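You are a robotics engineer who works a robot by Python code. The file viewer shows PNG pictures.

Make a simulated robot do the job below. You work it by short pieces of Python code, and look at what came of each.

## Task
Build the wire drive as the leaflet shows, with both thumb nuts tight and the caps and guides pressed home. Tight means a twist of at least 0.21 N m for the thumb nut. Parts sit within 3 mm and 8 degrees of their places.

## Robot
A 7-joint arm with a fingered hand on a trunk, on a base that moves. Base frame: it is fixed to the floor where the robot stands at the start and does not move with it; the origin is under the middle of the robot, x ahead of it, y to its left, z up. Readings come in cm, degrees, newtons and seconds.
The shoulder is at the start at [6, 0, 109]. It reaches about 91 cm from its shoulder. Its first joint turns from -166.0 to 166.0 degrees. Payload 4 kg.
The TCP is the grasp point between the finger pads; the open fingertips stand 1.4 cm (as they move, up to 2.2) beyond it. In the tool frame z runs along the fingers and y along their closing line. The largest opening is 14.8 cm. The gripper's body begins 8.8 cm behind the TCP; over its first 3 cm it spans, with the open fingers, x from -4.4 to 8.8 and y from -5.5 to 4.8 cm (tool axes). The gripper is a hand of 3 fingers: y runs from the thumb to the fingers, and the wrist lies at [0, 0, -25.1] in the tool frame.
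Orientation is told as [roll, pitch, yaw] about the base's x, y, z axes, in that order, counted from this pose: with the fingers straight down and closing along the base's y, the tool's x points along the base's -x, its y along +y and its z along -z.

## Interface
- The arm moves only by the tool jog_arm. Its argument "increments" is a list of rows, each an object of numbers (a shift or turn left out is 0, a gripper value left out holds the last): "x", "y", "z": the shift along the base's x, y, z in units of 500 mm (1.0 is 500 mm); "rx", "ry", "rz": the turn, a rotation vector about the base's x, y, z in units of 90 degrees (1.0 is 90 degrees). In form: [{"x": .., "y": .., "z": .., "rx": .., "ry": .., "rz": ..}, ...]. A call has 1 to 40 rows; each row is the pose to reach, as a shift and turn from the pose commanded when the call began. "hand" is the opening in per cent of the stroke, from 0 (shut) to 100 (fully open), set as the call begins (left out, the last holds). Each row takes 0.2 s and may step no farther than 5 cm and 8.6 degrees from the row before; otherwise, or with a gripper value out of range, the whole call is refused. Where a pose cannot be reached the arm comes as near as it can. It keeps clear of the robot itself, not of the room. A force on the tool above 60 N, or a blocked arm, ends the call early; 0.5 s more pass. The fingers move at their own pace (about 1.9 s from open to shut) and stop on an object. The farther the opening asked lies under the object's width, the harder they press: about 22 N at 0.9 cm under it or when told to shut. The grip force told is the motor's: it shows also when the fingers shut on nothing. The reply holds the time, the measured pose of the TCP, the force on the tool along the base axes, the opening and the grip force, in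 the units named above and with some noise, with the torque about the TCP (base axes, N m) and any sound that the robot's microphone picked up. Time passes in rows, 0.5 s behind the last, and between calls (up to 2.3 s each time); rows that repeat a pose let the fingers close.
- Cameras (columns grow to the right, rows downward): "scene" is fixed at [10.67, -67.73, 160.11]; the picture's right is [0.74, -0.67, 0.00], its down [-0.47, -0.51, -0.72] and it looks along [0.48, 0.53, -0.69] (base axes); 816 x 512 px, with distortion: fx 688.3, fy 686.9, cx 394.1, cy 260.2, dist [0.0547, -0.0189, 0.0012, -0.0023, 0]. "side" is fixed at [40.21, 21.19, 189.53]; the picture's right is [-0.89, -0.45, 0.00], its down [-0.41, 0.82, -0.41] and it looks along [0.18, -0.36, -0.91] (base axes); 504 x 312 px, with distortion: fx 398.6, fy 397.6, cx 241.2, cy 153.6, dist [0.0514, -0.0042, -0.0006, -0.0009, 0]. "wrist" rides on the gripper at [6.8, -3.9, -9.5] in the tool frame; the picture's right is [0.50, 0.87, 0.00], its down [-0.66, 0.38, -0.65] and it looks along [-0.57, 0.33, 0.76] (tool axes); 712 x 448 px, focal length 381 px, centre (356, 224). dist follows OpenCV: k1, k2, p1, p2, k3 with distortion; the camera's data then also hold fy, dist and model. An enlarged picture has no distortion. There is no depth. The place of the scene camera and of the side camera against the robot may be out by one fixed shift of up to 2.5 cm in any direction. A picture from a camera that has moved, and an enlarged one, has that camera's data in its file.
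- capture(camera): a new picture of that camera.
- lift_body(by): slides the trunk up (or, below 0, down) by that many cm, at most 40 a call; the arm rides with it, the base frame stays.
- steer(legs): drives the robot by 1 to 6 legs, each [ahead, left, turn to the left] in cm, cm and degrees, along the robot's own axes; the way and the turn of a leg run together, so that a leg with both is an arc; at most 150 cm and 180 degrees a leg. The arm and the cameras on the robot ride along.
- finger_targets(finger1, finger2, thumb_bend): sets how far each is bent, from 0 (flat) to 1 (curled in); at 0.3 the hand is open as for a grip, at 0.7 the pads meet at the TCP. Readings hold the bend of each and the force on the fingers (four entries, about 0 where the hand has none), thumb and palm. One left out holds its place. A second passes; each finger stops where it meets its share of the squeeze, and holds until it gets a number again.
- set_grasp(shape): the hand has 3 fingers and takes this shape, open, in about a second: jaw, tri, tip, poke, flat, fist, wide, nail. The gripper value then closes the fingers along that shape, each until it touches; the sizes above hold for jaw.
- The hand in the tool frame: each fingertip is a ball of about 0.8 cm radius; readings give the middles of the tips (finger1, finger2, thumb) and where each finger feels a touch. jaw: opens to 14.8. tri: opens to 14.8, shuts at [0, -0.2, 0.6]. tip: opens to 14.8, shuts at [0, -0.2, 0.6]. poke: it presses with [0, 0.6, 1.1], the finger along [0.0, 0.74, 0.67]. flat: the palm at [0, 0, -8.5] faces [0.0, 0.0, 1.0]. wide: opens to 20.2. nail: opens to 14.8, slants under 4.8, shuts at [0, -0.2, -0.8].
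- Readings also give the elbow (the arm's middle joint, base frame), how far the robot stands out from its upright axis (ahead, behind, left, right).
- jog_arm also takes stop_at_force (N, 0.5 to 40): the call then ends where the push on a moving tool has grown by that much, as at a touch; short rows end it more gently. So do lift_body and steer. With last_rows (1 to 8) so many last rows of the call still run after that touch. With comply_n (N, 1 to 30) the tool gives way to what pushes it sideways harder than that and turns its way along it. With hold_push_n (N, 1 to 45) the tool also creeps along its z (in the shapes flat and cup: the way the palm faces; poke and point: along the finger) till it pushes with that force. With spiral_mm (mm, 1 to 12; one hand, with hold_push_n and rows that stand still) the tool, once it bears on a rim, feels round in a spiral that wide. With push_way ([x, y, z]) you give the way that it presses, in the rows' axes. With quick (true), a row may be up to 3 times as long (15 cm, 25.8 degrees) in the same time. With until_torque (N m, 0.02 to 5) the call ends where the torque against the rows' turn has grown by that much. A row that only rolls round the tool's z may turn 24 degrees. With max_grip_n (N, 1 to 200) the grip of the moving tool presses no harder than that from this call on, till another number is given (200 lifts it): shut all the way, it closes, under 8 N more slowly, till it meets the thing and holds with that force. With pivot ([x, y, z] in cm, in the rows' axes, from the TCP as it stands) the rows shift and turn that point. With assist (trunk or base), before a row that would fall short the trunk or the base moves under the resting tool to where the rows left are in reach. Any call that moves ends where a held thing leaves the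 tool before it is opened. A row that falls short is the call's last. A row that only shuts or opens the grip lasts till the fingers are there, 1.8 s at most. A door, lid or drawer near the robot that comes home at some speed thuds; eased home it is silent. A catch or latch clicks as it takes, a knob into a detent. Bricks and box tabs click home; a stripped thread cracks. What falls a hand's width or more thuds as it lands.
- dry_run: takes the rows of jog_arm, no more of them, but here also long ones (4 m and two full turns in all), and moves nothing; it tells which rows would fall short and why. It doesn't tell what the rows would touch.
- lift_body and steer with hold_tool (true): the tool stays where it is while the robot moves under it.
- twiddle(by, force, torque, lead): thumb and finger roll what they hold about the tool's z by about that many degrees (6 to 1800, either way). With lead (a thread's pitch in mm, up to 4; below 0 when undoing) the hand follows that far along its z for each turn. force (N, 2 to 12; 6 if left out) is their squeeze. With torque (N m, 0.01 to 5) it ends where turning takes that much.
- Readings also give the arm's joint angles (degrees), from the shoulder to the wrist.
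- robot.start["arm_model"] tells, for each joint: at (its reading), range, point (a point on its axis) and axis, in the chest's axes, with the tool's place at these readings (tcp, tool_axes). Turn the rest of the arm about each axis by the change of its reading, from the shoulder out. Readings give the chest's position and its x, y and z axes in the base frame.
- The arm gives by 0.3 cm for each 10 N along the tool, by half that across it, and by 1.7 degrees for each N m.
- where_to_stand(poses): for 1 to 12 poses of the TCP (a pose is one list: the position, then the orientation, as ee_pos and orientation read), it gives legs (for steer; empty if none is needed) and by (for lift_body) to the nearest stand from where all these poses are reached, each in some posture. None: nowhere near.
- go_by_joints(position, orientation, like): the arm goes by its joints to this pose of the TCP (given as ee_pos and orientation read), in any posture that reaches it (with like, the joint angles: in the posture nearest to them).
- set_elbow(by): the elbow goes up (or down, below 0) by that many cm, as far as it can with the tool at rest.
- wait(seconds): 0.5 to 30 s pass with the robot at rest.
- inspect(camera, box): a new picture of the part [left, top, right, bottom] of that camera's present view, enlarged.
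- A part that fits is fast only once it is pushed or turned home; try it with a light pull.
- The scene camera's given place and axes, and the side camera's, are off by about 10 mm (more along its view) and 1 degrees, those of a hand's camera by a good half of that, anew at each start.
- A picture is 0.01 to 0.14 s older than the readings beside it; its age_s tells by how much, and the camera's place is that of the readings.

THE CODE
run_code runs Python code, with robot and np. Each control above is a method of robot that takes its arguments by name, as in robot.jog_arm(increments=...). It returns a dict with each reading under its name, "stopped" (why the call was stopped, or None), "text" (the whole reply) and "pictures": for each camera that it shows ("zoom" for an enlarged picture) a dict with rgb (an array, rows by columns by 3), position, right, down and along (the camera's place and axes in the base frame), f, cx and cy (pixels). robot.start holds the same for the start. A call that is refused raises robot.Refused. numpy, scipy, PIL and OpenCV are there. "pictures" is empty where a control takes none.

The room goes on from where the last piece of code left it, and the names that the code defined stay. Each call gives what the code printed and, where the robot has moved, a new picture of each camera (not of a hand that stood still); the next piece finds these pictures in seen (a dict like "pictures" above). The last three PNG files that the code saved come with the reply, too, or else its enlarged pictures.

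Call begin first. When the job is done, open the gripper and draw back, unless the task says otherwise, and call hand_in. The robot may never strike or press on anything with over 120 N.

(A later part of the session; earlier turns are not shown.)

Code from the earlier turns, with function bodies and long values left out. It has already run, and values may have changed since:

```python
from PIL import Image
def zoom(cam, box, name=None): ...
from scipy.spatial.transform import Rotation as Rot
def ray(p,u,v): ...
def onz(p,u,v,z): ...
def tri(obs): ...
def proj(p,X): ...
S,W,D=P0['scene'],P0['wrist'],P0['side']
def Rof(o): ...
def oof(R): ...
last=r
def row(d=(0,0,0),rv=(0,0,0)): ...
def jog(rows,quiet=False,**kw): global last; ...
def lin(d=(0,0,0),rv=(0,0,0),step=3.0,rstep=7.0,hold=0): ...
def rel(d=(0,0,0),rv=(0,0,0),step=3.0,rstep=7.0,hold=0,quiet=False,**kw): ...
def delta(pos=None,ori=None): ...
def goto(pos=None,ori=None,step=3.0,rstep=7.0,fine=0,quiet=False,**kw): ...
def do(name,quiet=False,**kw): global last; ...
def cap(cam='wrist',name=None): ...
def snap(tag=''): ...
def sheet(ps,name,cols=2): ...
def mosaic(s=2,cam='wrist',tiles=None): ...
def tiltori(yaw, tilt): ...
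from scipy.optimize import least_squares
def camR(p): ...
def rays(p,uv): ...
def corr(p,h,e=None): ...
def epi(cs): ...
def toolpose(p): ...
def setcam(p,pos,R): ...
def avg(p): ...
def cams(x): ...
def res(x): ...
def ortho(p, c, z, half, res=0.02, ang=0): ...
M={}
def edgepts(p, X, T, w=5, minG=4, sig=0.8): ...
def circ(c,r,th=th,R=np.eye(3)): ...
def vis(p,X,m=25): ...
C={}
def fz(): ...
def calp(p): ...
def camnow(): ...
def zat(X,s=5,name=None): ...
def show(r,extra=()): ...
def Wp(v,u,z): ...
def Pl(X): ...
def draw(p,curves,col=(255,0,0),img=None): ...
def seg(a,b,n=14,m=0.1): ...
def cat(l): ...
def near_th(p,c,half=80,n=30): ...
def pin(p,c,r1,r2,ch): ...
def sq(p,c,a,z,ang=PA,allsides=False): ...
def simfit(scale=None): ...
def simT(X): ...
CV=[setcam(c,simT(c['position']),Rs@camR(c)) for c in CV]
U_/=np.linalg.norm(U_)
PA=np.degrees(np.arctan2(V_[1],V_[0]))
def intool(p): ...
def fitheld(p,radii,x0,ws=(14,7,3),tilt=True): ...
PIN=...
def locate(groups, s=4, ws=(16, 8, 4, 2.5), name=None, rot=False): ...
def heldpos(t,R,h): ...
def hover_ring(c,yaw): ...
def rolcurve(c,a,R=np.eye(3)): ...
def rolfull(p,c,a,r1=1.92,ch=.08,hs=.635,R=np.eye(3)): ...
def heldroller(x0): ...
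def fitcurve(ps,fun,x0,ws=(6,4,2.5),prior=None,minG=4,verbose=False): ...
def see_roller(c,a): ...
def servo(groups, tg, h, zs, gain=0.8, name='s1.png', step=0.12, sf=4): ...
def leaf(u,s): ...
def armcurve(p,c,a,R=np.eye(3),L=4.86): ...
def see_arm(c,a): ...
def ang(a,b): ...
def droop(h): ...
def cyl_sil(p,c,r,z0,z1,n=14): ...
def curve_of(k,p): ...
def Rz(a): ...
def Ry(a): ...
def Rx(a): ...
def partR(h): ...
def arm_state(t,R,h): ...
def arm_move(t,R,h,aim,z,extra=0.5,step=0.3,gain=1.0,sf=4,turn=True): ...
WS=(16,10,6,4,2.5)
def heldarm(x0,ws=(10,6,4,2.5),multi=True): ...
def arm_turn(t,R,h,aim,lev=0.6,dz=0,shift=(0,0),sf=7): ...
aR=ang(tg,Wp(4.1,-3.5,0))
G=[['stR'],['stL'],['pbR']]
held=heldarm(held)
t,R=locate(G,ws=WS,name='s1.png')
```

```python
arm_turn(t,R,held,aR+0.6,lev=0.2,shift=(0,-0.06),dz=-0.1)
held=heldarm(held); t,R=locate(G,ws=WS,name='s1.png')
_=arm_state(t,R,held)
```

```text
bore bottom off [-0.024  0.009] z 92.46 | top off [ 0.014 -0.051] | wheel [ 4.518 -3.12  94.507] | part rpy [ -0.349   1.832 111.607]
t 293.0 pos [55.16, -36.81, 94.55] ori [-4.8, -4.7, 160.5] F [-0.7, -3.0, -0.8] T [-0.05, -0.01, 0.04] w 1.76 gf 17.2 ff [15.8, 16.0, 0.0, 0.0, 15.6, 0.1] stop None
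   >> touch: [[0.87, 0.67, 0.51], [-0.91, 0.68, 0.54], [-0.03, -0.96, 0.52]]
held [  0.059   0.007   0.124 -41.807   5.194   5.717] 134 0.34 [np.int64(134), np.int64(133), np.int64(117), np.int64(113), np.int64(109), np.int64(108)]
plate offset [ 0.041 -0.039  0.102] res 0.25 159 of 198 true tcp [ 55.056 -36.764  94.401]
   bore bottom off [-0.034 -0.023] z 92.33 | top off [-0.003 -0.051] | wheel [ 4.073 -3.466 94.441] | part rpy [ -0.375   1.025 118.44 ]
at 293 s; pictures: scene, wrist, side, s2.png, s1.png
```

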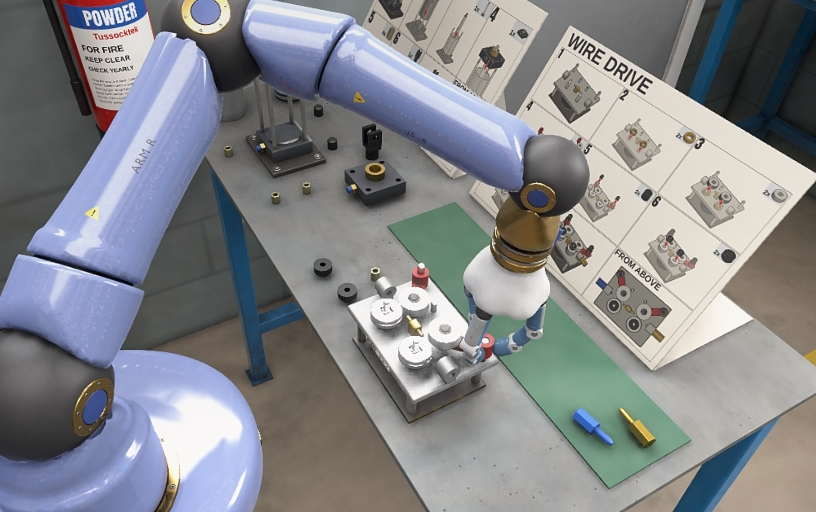

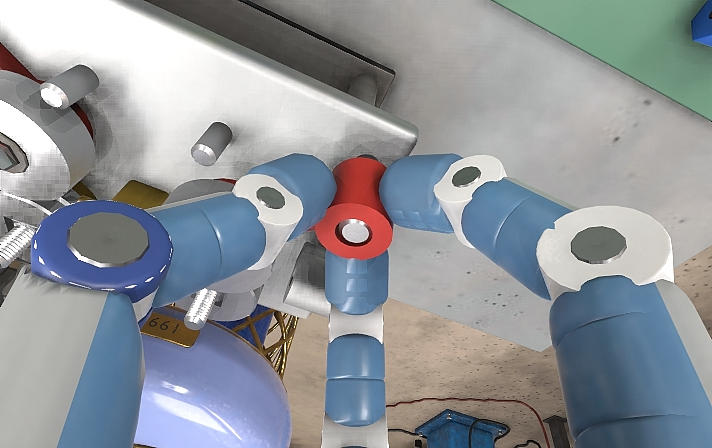

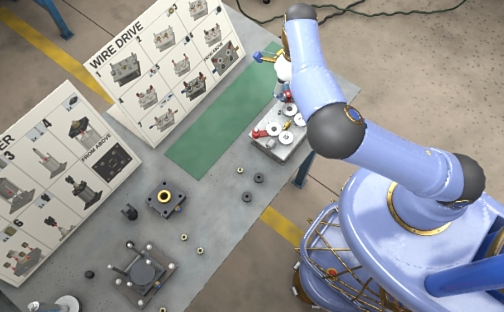

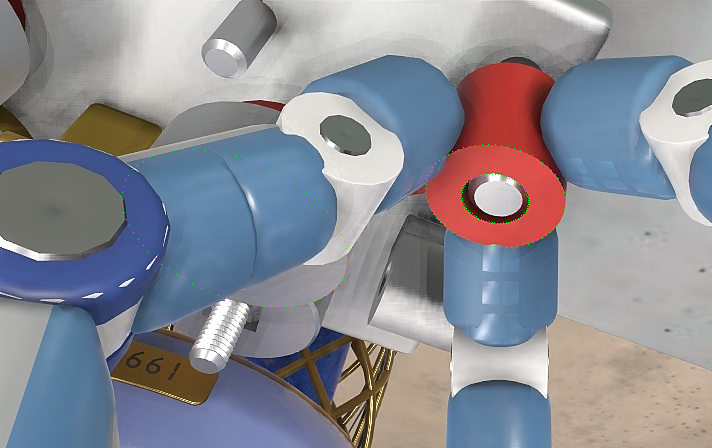

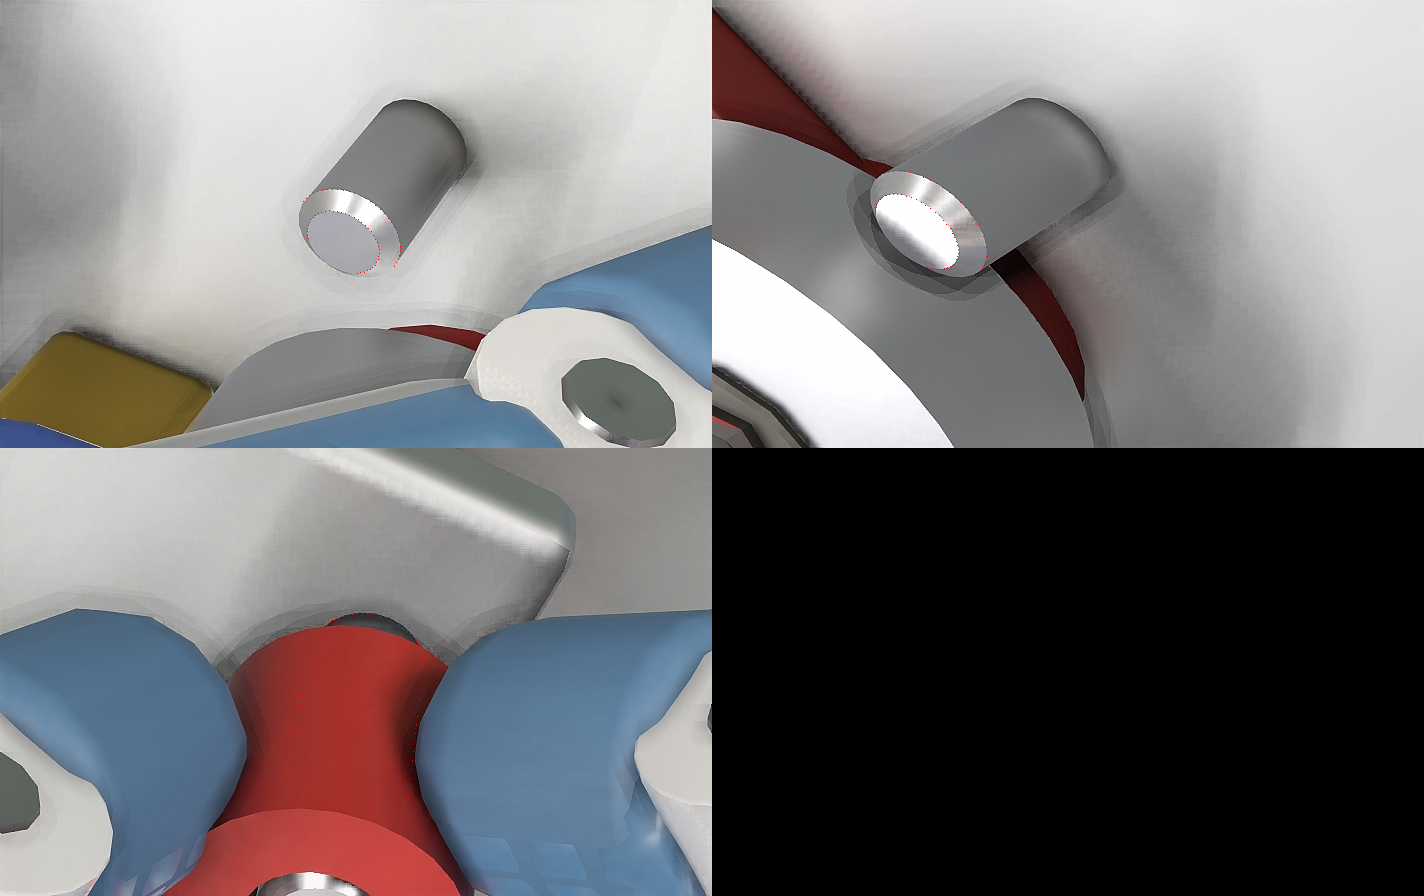

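```python
rel([0,-0.04,-1.5],[0,0,0.6],step=0.12,stop_at_force=6)
held=heldarm(held); t,R=locate(G,ws=WS)
Rp,bot=arm_state(t,R,held)
if bot[2]<91.3:
    rel(hold=5,hand=21)
    rel([0,0,7],step=1,stop_at_force=4)
    goto(Wp(0,0,104),[0,0,-120],hand=80,quiet=True)
    goto(Wp(0,0,103),tiltori(PA-30,-20))
    q=calp(mosaic(2)); Image.fromarray(q['rgb']).save('s1.png')
```

```text
t 296.3 pos [55.05, -36.79, 93.17] ori [-4.8, -4.6, 161.0] F [-0.7, -2.1, -0.5] T [-0.01, -0.01, 0.0] w 1.73 gf 16.8 ff [14.8, 15.1, 0.1, 0.1, 17.3, 0.0] stop stopped in row 13: the force on the tool changed by as much as was asked; the commanded pose now lies on the row's line, as far along as the tool got
   >> touch: [[0.85, 0.65, 0.61], [-0.93, 0.55, 0.55], [-0.01, -1.08, 0.66]]
   >> stopped in row 13: the force on the tool changed by as much as was asked; the commanded pose now lies on the row's line, as far along as the tool got
held [  0.073  -0.053   0.064 -42.703   5.313   4.008] 96 0.33 [np.int64(96), np.int64(92), np.int64(83), np.int64(83), np.int64(82), np.int64(81)]
plate offset [-0.011  0.023  0.049] res 0.25 132 of 198 true tcp [ 55.023 -36.84   93.182]
   bore bottom off [ 0.055 -0.03 ] z 91.06 | top off [ 0.027 -0.042] | wheel [ 4.061 -3.467 93.263] | part rpy [  0.799  -0.074 118.19 ]
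t 298.4 pos [55.02, -36.65, 93.26] ori [-4.8, -4.7, 161.0] F [-0.08, -0.77, 0.15] T [0.02, 0.02, -0.01] w 3.16 gf 0.0 ff [0.1, 0.0, 0.0, 0.0, 0.0, 0.0] stop None
t 301.6 pos [55.03, -36.56, 100.15] ori [-4.8, -4.6, 161.0] F [-0.5, -1.1, 0.8] T [0.0, 0.02, 0.01] w 3.16 gf 0.0 ff [0.0, 0.0, 0.0, 0.1, 0.0, 0.1] stop None
t 307.8 pos [49.38, -28.12, 103.02] ori [-10.5, 17.2, -43.6] F [-0.2, 0.2, -0.3] T [-0.01, -0.03, 0.02] w 11.72 gf 0.1 ff [0.0, 0.0, 0.0, 0.1, 0.0, 0.0] stop None
at 308 s; pictures: scene, wrist, side, s2.png, s1.png
```

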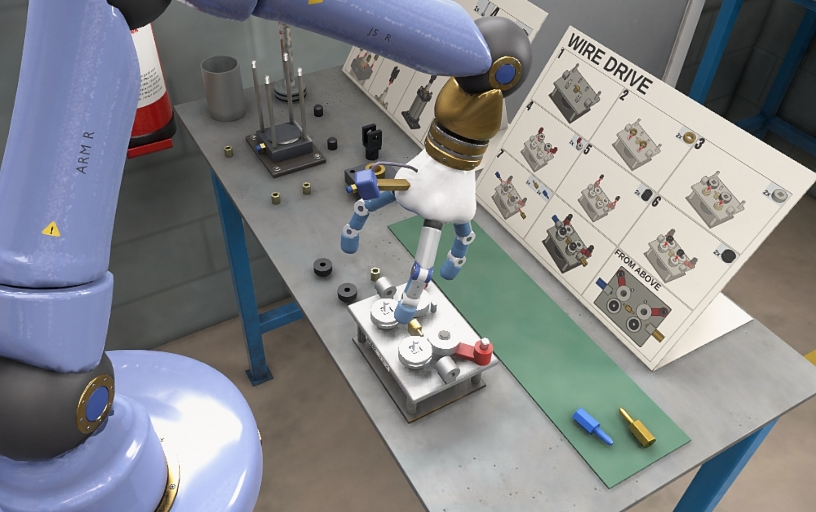

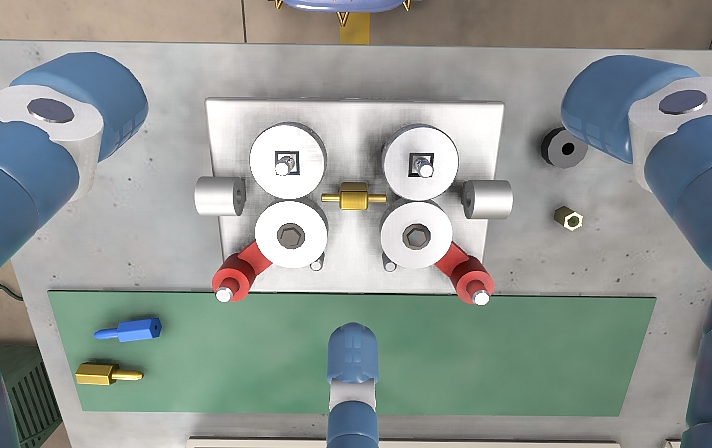

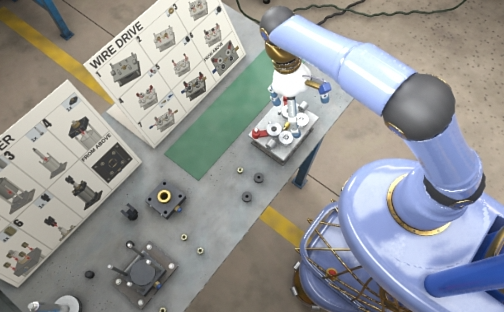

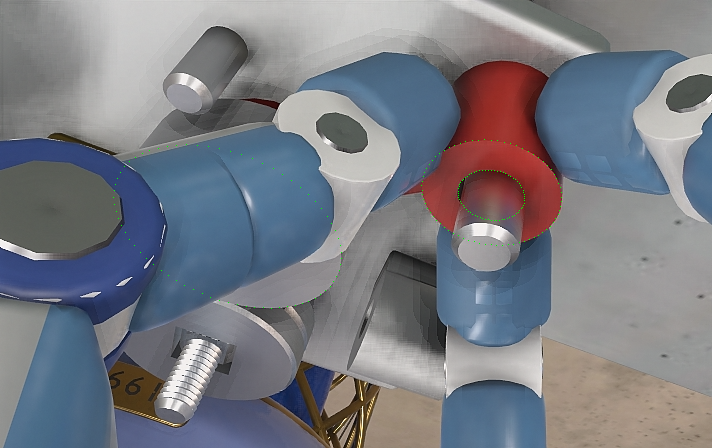

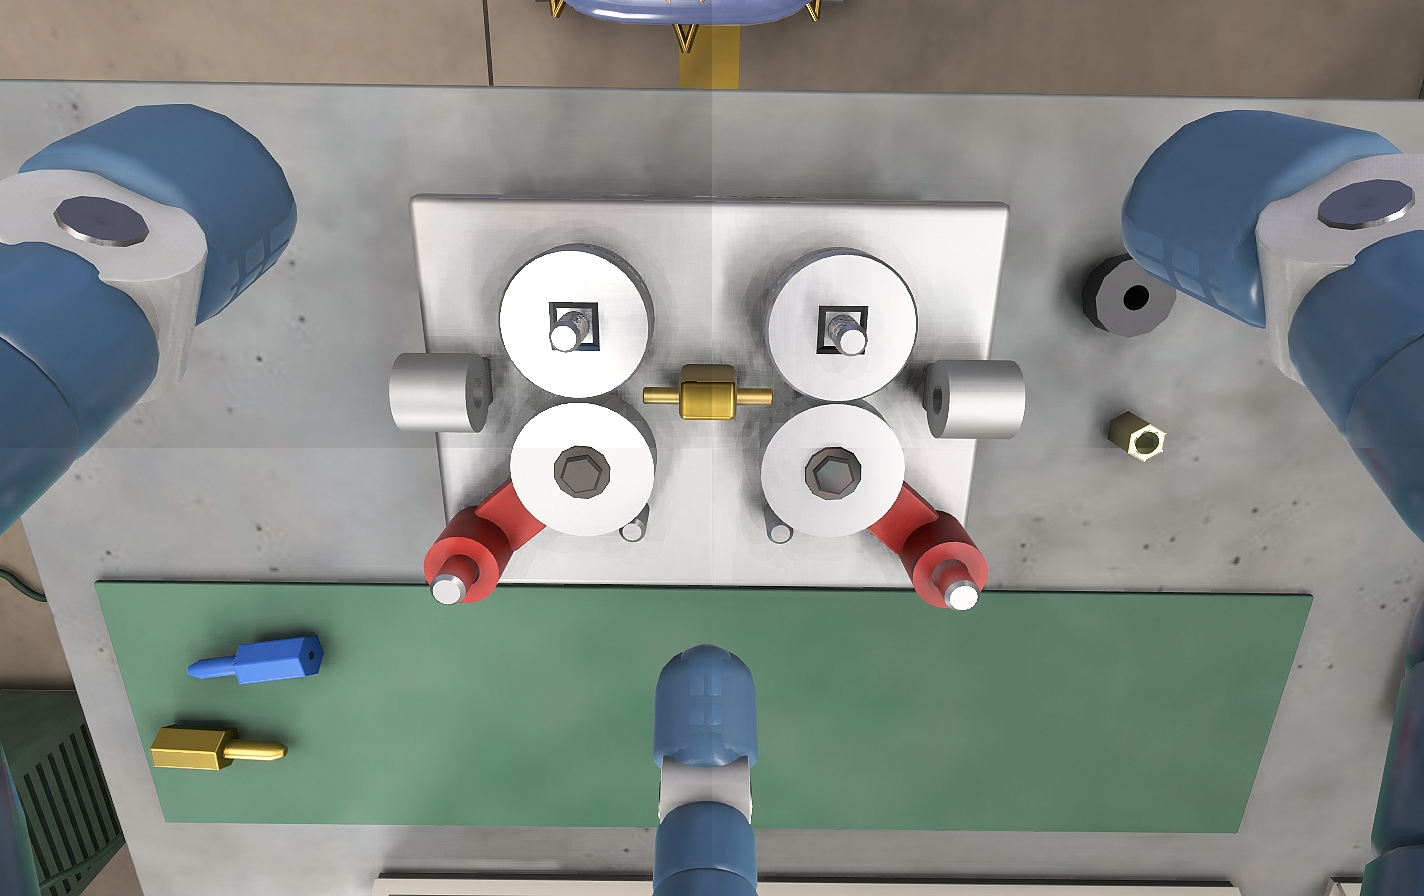

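```python
# room cameras: fit to known points in the start pictures
def zo(cam,box):
    return zoom(cam,box)
kp=[(PIN['shL'][0],(387,299.5),None),(PIN['shR'][0],(415.5,340),None),(PIN['poL'][0],(421.3,265),None),(PIN['poR'][0],(484.5,340.5),None),
    (C['ring1'][:3],(415.8,228.3),(198,163)),(C['ring2'][:3],(441.7,255),(213,145)),(C['hub1'][:3],(463,223.5),(190,139)),(C['hub2'][:3],(475.5,271.5),(224,125)),
    (C['rol1s'][:3],(531,333.5),(250,96)),(C['rol2s'][:3],(588.5,354),(251,74)),(C['nutA'][:3],(323,264),(247,196.5)),(C['nutB'][:3],(347,289.3),(259,177)),
    (M['matA'],(611.5,488),None),(M['matB'],(388,226),(173,180))]
def fitcam(P,idx):
    X=np.array([k[0] for k in kp if k[idx]]); uv=np.array([k[idx] for k in kp if k[idx]])
    s=least_squares(lambda h:np.r_[(proj(corr(P,h),X)-uv).ravel()/0.7,h[:3]/2,h[3:]/1],np.zeros(6),loss='soft_l1'); print(s.x,np.abs(proj(corr(P,s.x),X)-uv).max()); return s.x
hS=fitcam(S,1); hD=fitcam(D,2); Sc=corr(S,hS); Dc=corr(D,hD)
W0=dict(W); W0['ee']=np.array(robot.start['ee_pos']); W0['ori']=np.array(robot.start['orientation']); W0=calp(W0)
for n,o in dict(cap1=[(Sc,332.5,139.5),(W0,374,327)],cap2=[(Sc,318,106),(W0,409,360),(Dc,88.5,274.5)],
   rodA=[(Sc,253.5,62),(W0,477,420)],rodB=[(Sc,267,77),(W0,448,404)],rodC=[(Sc,299.5,69),(W0,409,424)],rodD=[(Sc,287,55),(W0,440,434)],
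   clevis=[(Sc,372,127),(W0,321,347),(Dc,128,212)],head=[(Sc,374,168),(W0,292,302),(Dc,164,196)],tube=[(Sc,220,63),(W0,535,395)]).items():
    X,e=tri(o); print(n,X.round(1),e,Pl(X).round(1))
print('piston foot',onz(Sc,291,90,87))
for uv in [(28,470),(122,403),(146,465),(40,510),(258,376)]: print(uv,onz(Sc,*uv,1))
print('dustpan',[onz(CV[9],*uv,1).round(1) for uv in [(1028,284),(1178,256),(1023,392),(1176,375),(1095,442)]])
print('dome',[onz(Dc,338,215,z).round(1) for z in (80,90,100)],[onz(Sc,263,460,z).round(1) for z in (80,90,100)],last['robot x, y, heading'],last['stands out'])
print('edge',Pl(onz(CV[5],700,142,85.05)))
```

```text
[ 0.434  1.954  3.081  0.215  0.621 -1.098] 2.2360170559483095
[-0.78   1.428  0.462 -0.14   0.408  0.126] 25.762201266645576
cap1 [74.3 17.  86.4] [0.1, 0.1] [14.7 49.5 86.4]
cap2 [79.  27.3 86.5] [0.21, 0.34, 0.25] [17.1 60.6 86.5]
rodA [ 64.2  23.6 102.2] [0.02, 0.02] [  3.4  53.8 102.2]
rodB [ 63.7  19.1 101.7] [0.02, 0.02] [  3.8  49.3 101.7]
rodC [ 68.7  17.3 102.2] [0.15, 0.15] [  9.1  48.6 102.2]
rodD [ 70.6  23.5 101.5] [0.11, 0.11] [  9.7  55.  101.5]
clevis [77.8 10.3 90.4] [0.53, 0.49, 0.39] [19.5 43.7 90.4]
head [71.9  2.7 89.1] [0.19, 0.23, 0.07] [15.4 35.  89.1]
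tube [66.5 39.3 94.7] [0.13, 0.13] [ 2.3 69.6 94.7]
piston foot [78.29  35.036 87.   ]
(28, 470) [ 6.82  54.631  1.   ]
(122, 403) [31.99  57.861  1.   ]
(146, 465) [28.173 37.185  1.   ]
(40, 510) [ 5.005 42.718  1.   ]
(258, 376) [63.463 41.784  1.   ]
dustpan [array([26.9, 33.8,  1. ]), array([ 3.8, 38.8,  1. ]), array([31.6, 56.1,  1. ]), array([ 5.5, 63.9,  1. ]), array([21. , 74.4,  1. ])]
dome [array([ 28.8, -16. ,  80. ]), array([ 29.9, -12.4,  90. ]), array([ 30.9,  -8.9, 100. ])] [array([ 30.5, -24.7,  80. ]), array([ 28.1, -30.2,  90. ]), array([ 25.6, -35.8, 100. ])] [7.61, -21.97, -12.3] [56.5, 34.6, 32.6, 31.7]
edge [-6.394  0.317 85.05 ]
at 308 s; pictures: none, as the robot has not moved
```

```python
goto(Wp(0,0,114),[0,0,PA-30],hand=60)
r=do('steer',legs=[[0,21,0],[5,0,0]]); print(r['robot x, y, heading'],Pl(np.r_[r['robot x, y, heading'][:2],0]),r['stands out'],r['joint angles'],r['elbow'])
```

```text
t 309.2 pos [49.39, -28.27, 113.7] ori [0.2, 0.5, -42.4] F [0.4, 0.2, 0.1] T [-0.01, -0.02, 0.01] w 8.74 gf 0.1 ff [0.0, 0.1, 0.1, 0.0, 0.0, 0.0] stop None
t 312.0 pos [58.9, -8.06, 113.75] ori [0.1, 0.2, -41.8] F [0.4, 0.1, 0.0] T [0.03, 0.05, 0.01] w 8.82 gf 0.0 ff [0.0, 0.0, 0.0, 0.0, 0.0, 0.1] stop None
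[16.74, -1.92, -11.9] [-37.551  18.77    0.   ] [50.3, 34.9, 32.3, 30.3] [-62.7, 1.7, -59.6, 102.4, 1.7, 76.8, -57.3] [26.94, -3.1, 142.77]
at 312 s; pictures: scene, wrist, side
```

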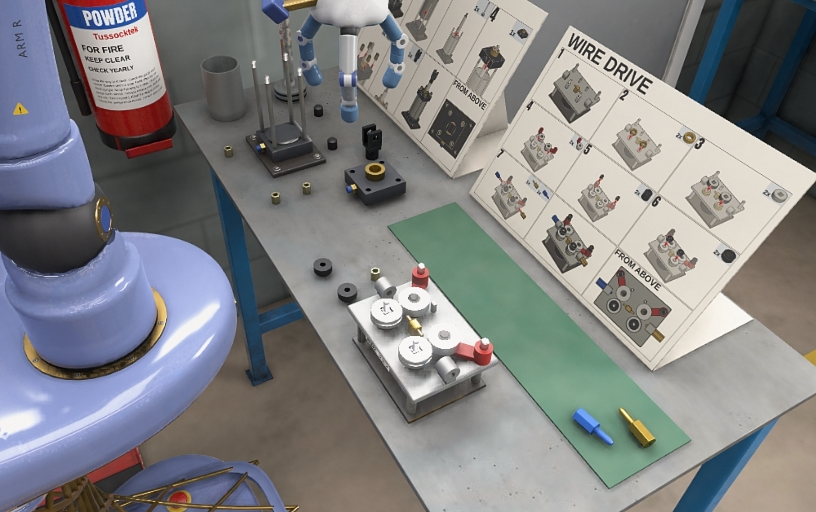

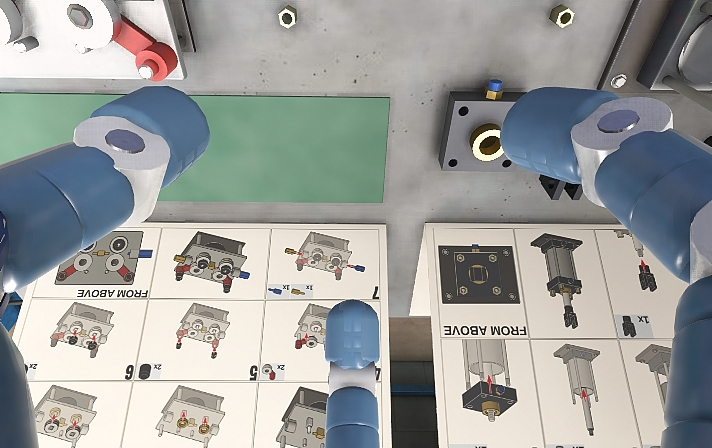

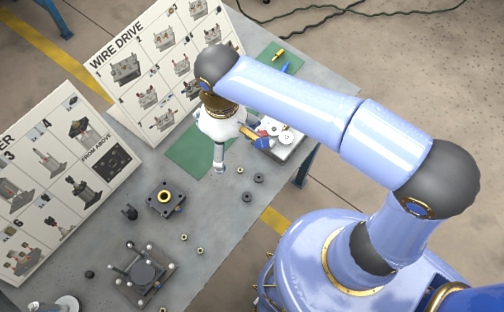

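```python
SV=[]
for pos,ori in [(Wp(15,38,110),[0,0,45]),(Wp(12,52,116),tiltori(20,-12))]:
    goto(pos,ori,hand=100); do('wait',seconds=0.5,quiet=True); print(last['joint angles']); SV.append(calp(mosaic(2)))
Image.fromarray(SV[0]['rgb']).save('s1.png'); Image.fromarray(SV[1]['rgb']).save('s2.png')
```

```text
t 315.2 pos [72.3, 5.75, 109.88] ori [-0.1, 0.1, 45.1] F [-0.5, -0.2, 0.2] T [0.04, 0.02, 0.01] w 14.66 gf 0.0 ff [0.0, 0.0, 0.0, 0.1, 0.0, 0.1] stop None
[-45.6, 29.3, -35.9, 75.7, 16.8, 80.3, -136.4]
t 317.3 pos [72.35, 18.6, 115.62] ori [-5.3, 9.1, 22.0] F [0.1, 0.0, -0.4] T [0.01, -0.02, -0.01] w 14.66 gf 0.1 ff [0.0, 0.1, 0.0, 0.1, 0.0, 0.0] stop None
   >> out of reach, approached as far as the arm can: row 6 (row 6: joint 6 at its end (1 is at the shoulder); short by 1.6 cm and 3.0 degrees)
[-44.6, 50.6, -28.4, 25.8, 16.4, 115.0, -94.4]
at 318 s; pictures: scene, wrist, side, s1.png, s2.png
```

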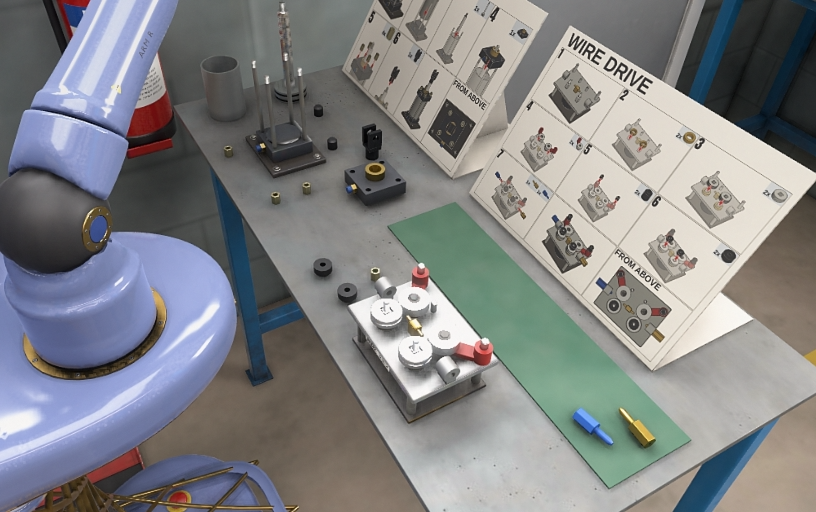

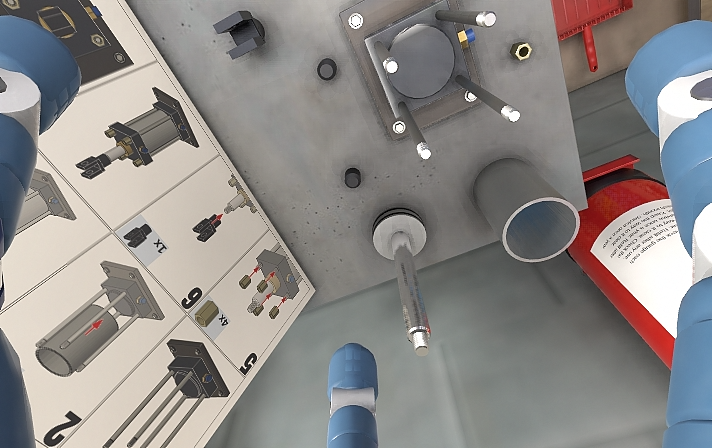

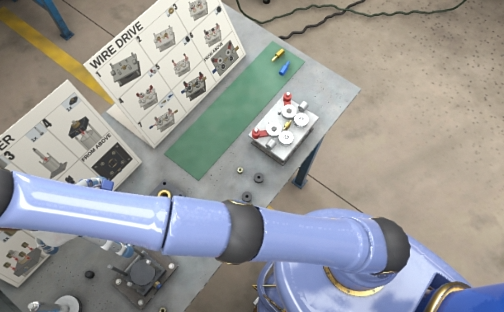

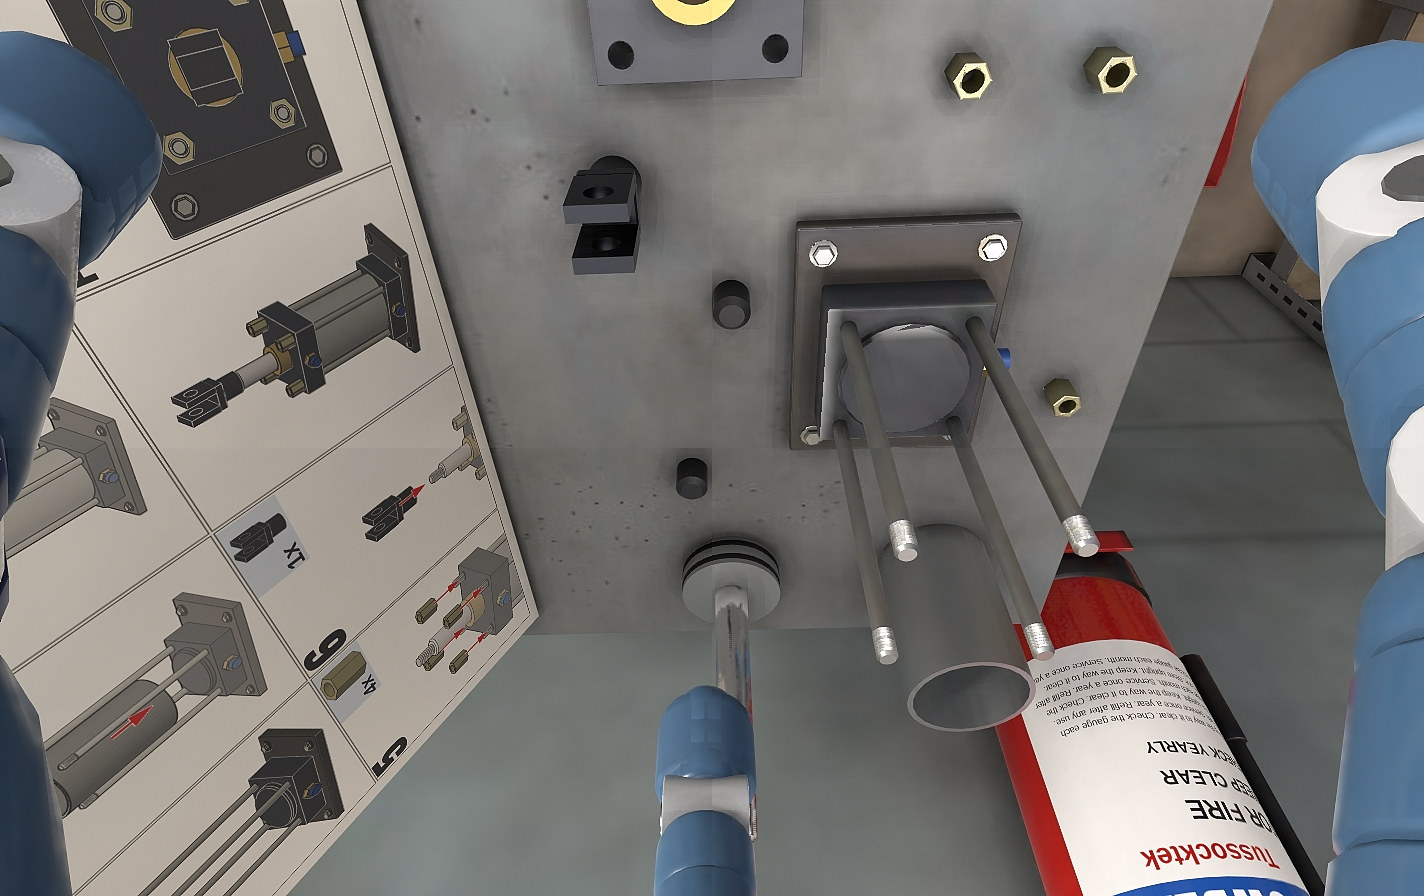

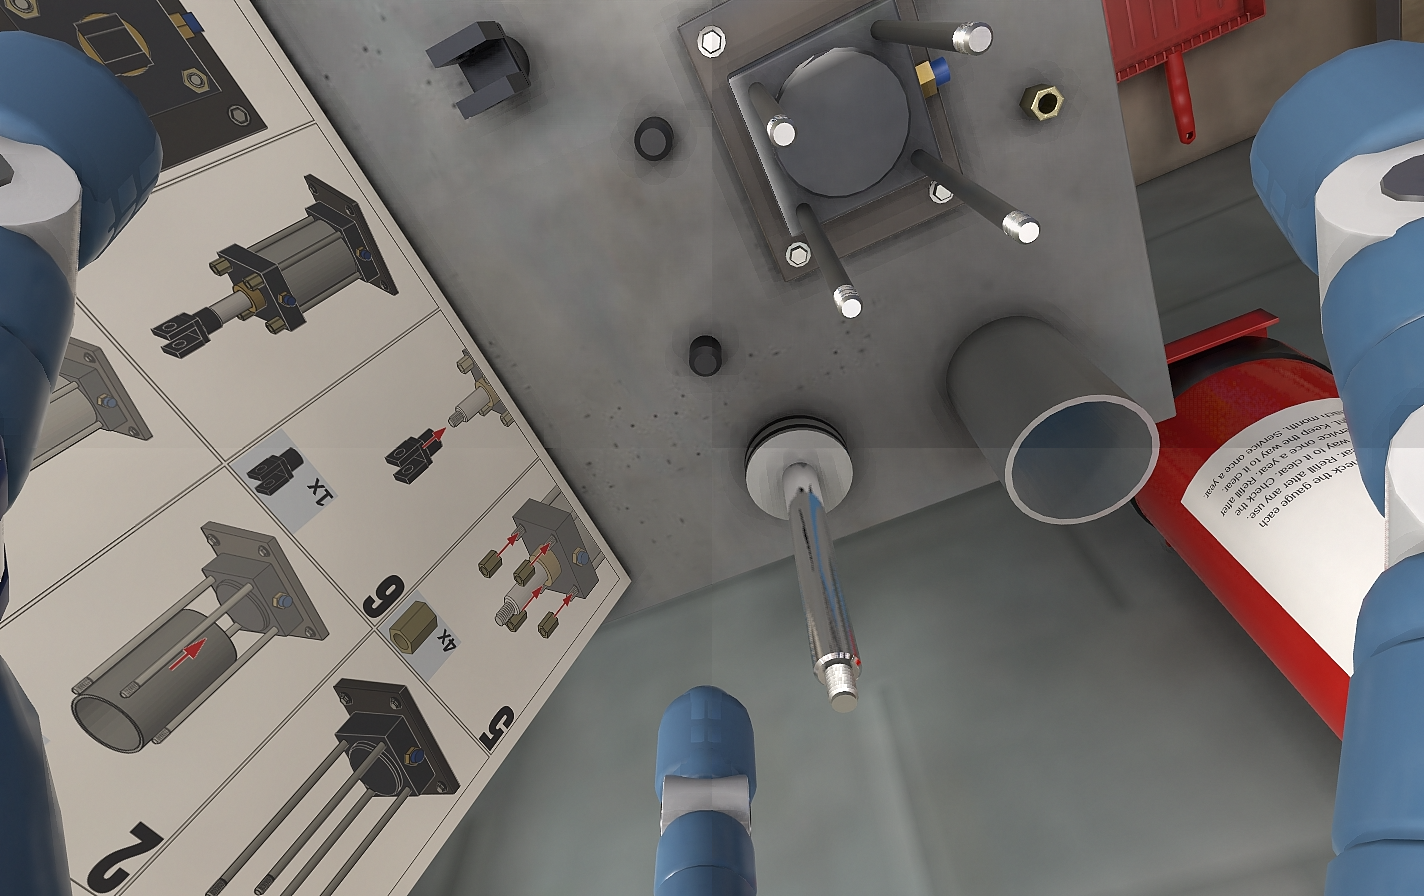

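```python
OB={}
for n,(a,b) in dict(cap1=[(731,314),(653,141)],cap2=[(692,487),(705,364)],rodC=[(907,553),(784,133)],rodB=[(1087,548),(979,40)],rodD=[(888,657),(851,308)],rodA=[(1045,654),(1028,232)],
   clev1=[(564,206),(426,51)],clev2=[(573,257),(454,102)],piston=[(731,590),(799,474)],tube=[(971,696),(1082,459)]).items():
    X,e=tri([(SV[0],*a),(SV[1],*b)]); OB[n]=X; print(n,X.round(2),e,Pl(X).round(2))
o,dv=ray(SV[1],844,701); s=np.dot(OB['piston'][:2]-o[:2],dv[:2])/np.dot(dv[:2],dv[:2]); print('piston top',o+s*dv)
print('leaflet2',Pl(onz(SV[1],628,580,85.05)),Pl(onz(SV[1],240,0,85.05)))
zat(OB['cap2'],6,'s1.png'); 
zoom('scene',[625,178,670,210],'s2.png'); zoom('scene',[305,95,345,155],'s3.png');
```

```text
cap1 [74.16 16.76 86.81] [0.01, 0.01] [14.59 49.22 86.81]
cap2 [79.06 27.34 86.4 ] [0.09, 0.09] [17.13 60.6  86.4 ]
rodC [ 69.05  17.8  101.97] [0.01, 0.01] [  9.37  49.15 101.97]
rodB [ 63.6   19.02 101.93] [0.02, 0.02] [  3.79  49.19 101.93]
rodD [ 70.23  23.31 101.91] [0.03, 0.03] [  9.36  54.78 101.91]
rodA [ 64.76  24.46 101.96] [0.03, 0.03] [  3.77  54.75 101.96]
clev1 [78.63  8.51 90.86] [0.05, 0.05] [20.71 42.11 90.86]
clev2 [79.05 10.48 90.93] [0.08, 0.08] [20.7  44.12 90.93]
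piston [78.8  35.95 87.02] [0.02, 0.02] [15.04 68.96 87.02]
tube [66.04 38.54 94.94] [0.02, 0.02] [ 2.03 68.78 94.94]
piston top [ 78.812  35.947 103.936]
leaflet2 [28.683 73.104 85.05 ] [28.965 36.334 85.05 ]
at 318 s; pictures: s1.png, s2.png, s3.png
```

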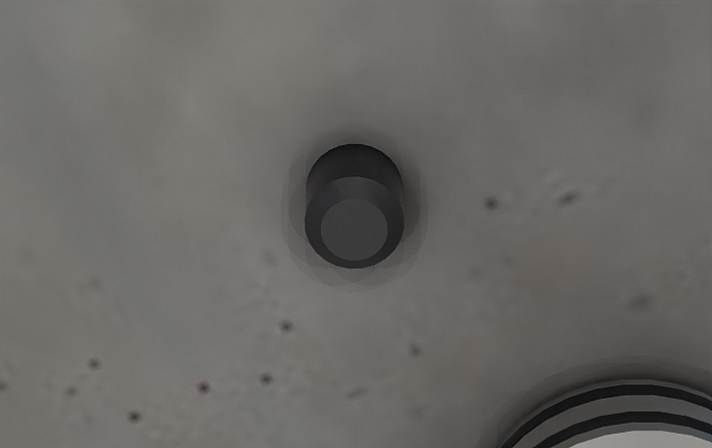

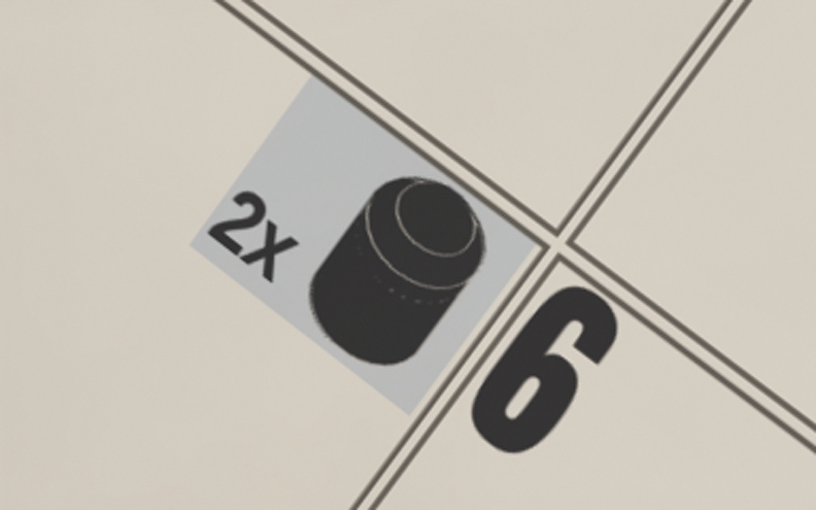

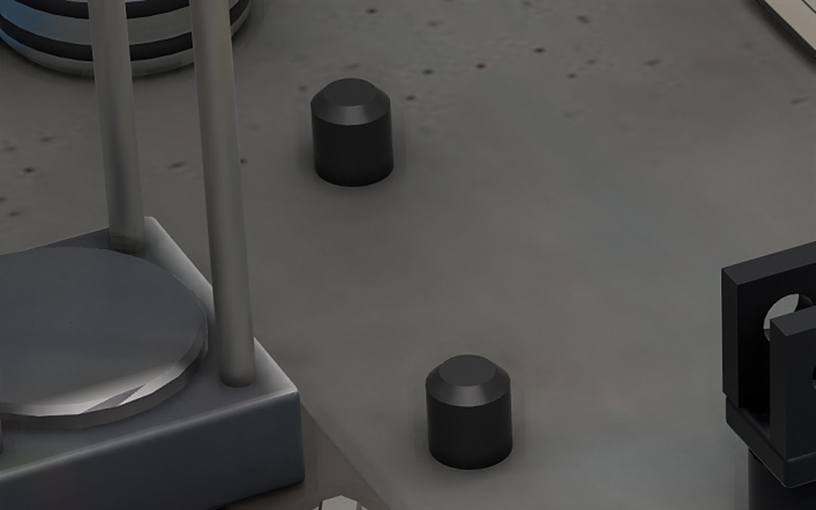

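```python
goto(Wp(14,38,112),[0,0,-30],hand=20,quiet=True)
goto(Wp(16,42,108),[0,0,-120],quiet=True)
Rc1=Rot.from_rotvec(U_*6,degrees=True).as_matrix()@Rof([0,0,-162.3]); oc1=oof(Rc1); print(oc1)
goto(Wp(17,49.2,106),oc1); print(last['joint angles'],last['elbow'],last['shape'])
goto(Wp(16.5,49.2,95),oc1,step=1.2,stop_at_force=3)
zoom('scene',[240,20,400,180],'s1.png'); zoom('side',[70,190,210,312],'s2.png');
```

```text
[  -3.005   -5.196 -162.164]
t 325.2 pos [76.64, 16.61, 105.77] ori [-3.0, -5.2, -162.1] F [0.0, -0.4, -1.4] T [0.01, 0.04, 0.0] w 2.9 gf 0.0 ff [0.0, 0.0, 0.0, 0.0, 0.2, 0.0] stop None
[-50.6, 55.0, -54.7, 47.3, 43.4, 98.1, 74.3] [47.23, 12.37, 126.54] tip
t 329.9 pos [75.95, 16.05, 95.15] ori [-3.1, -5.0, -162.0] F [-0.6, 0.1, -0.4] T [0.02, 0.02, -0.01] w 2.9 gf 0.0 ff [0.0, 0.1, 0.0, 0.1, 0.1, 0.0] stop None
at 330 s; pictures: scene, wrist, side, s1.png, s2.png
```

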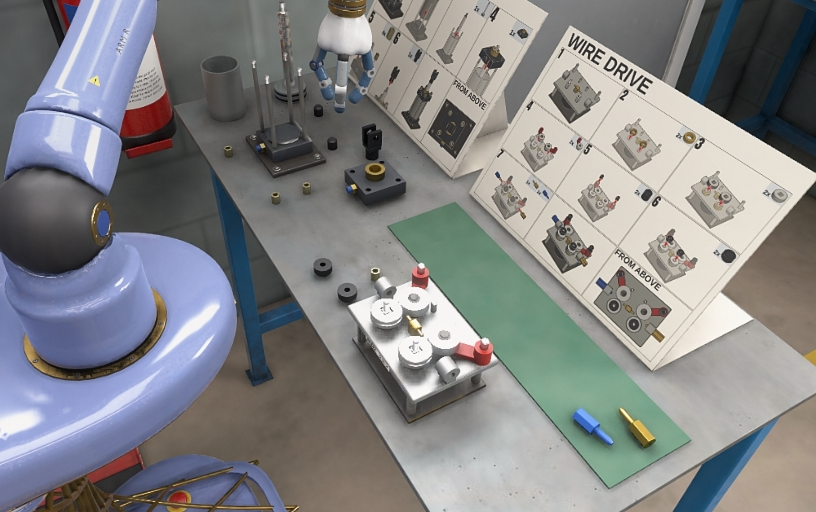

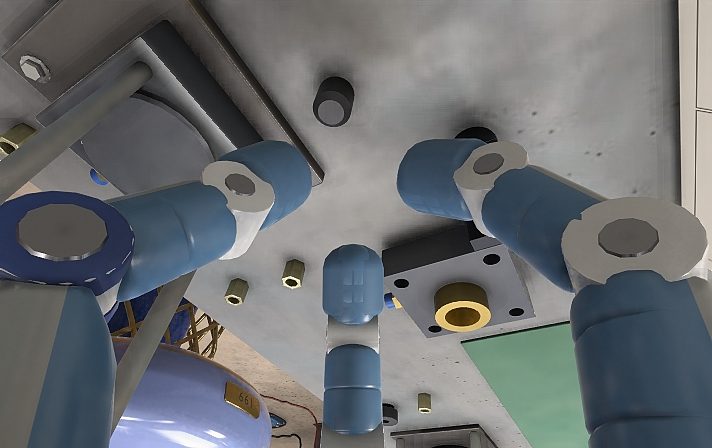

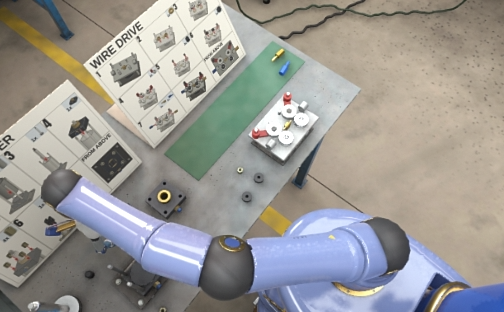

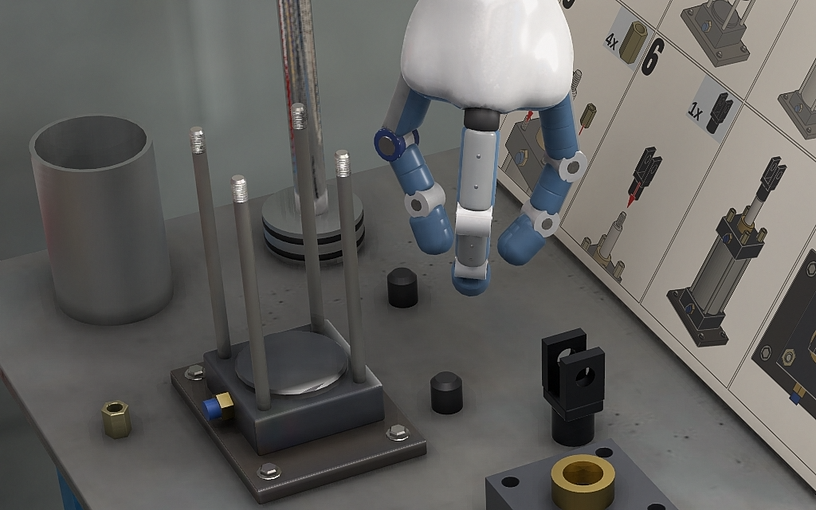

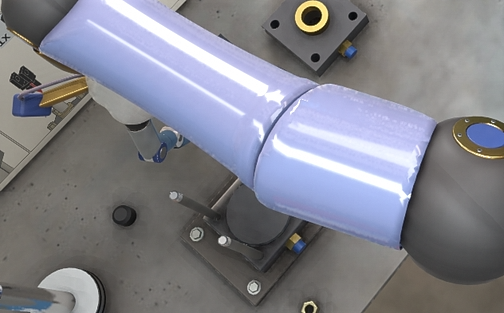

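```python
pA=zat(OB['cap1']-[0,0,0.8],6)
goto(Wp(15.3,49.2,90),oc1,step=0.8,stop_at_force=3)
pB=zat(OB['cap1']-[0,0,0.8],5)
def capcurve(p,c,r1,r2,ch,h,R=np.eye(3),bottom=True):
    c=np.array(c); l=[circ(c,r1,near_th(p,c,150,50),R),circ(c-ch*R[:,2],r2,near_th(p,c,100,40),R)]
    if bottom: l.append(circ(c-h*R[:,2],r2,near_th(p,c,75,30),R))
    return cat(l)
def boost(p,g=2.5):
    q=dict(p); q.pop('_g',None); q['rgb']=np.clip(255*(p['rgb']/255.)**0.6*1.0,0,255).astype(np.uint8); return q
pA=boost(pA); pB=boost(pB)
xa,e,n=fitcurve([pB],lambda x,p:capcurve(p,x[:3],*x[3:]),np.r_[OB['cap1'],.53,.8,.3,1.8],ws=(20,12,8,4,2.5),prior=[1,1,.003,.1,.1,.1,.2],minG=2); print(xa,e,n,pB['t'])
xb,e,n=fitcurve([pA],lambda x,p:capcurve(p,x[:3],*x[3:]),np.r_[OB['cap1'],.53,.8,.3,1.8],ws=(20,12,8,4,2.5),prior=[1,1,.003,.1,.1,.1,.2],minG=2); print(xb,e,n)
sheet([draw(pB,[capcurve(pB,xa[:3],*xa[3:])[0]]),draw(pA,[capcurve(pA,xb[:3],*xb[3:])[0]])],'s1.png')
zoom('scene',[240,20,400,180],'s2.png');
```

```text
t 332.4 pos [74.99, 16.5, 89.99] ori [-3.1, -5.1, -162.5] F [-0.3, -0.8, 0.0] T [-0.02, 0.01, 0.02] w 2.9 gf 0.1 ff [0.0, 0.1, 0.1, 0.1, 0.1, 0.0] stop None
[74.167 16.764 86.807  0.599  0.9    0.299  1.909] 0.24 117 [74.933 16.512 89.952]
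[74.135 16.72  86.807  0.602  0.903  0.303  1.921] 0.24 117
at 332 s; pictures: scene, wrist, side, s1.png, s2.png
```

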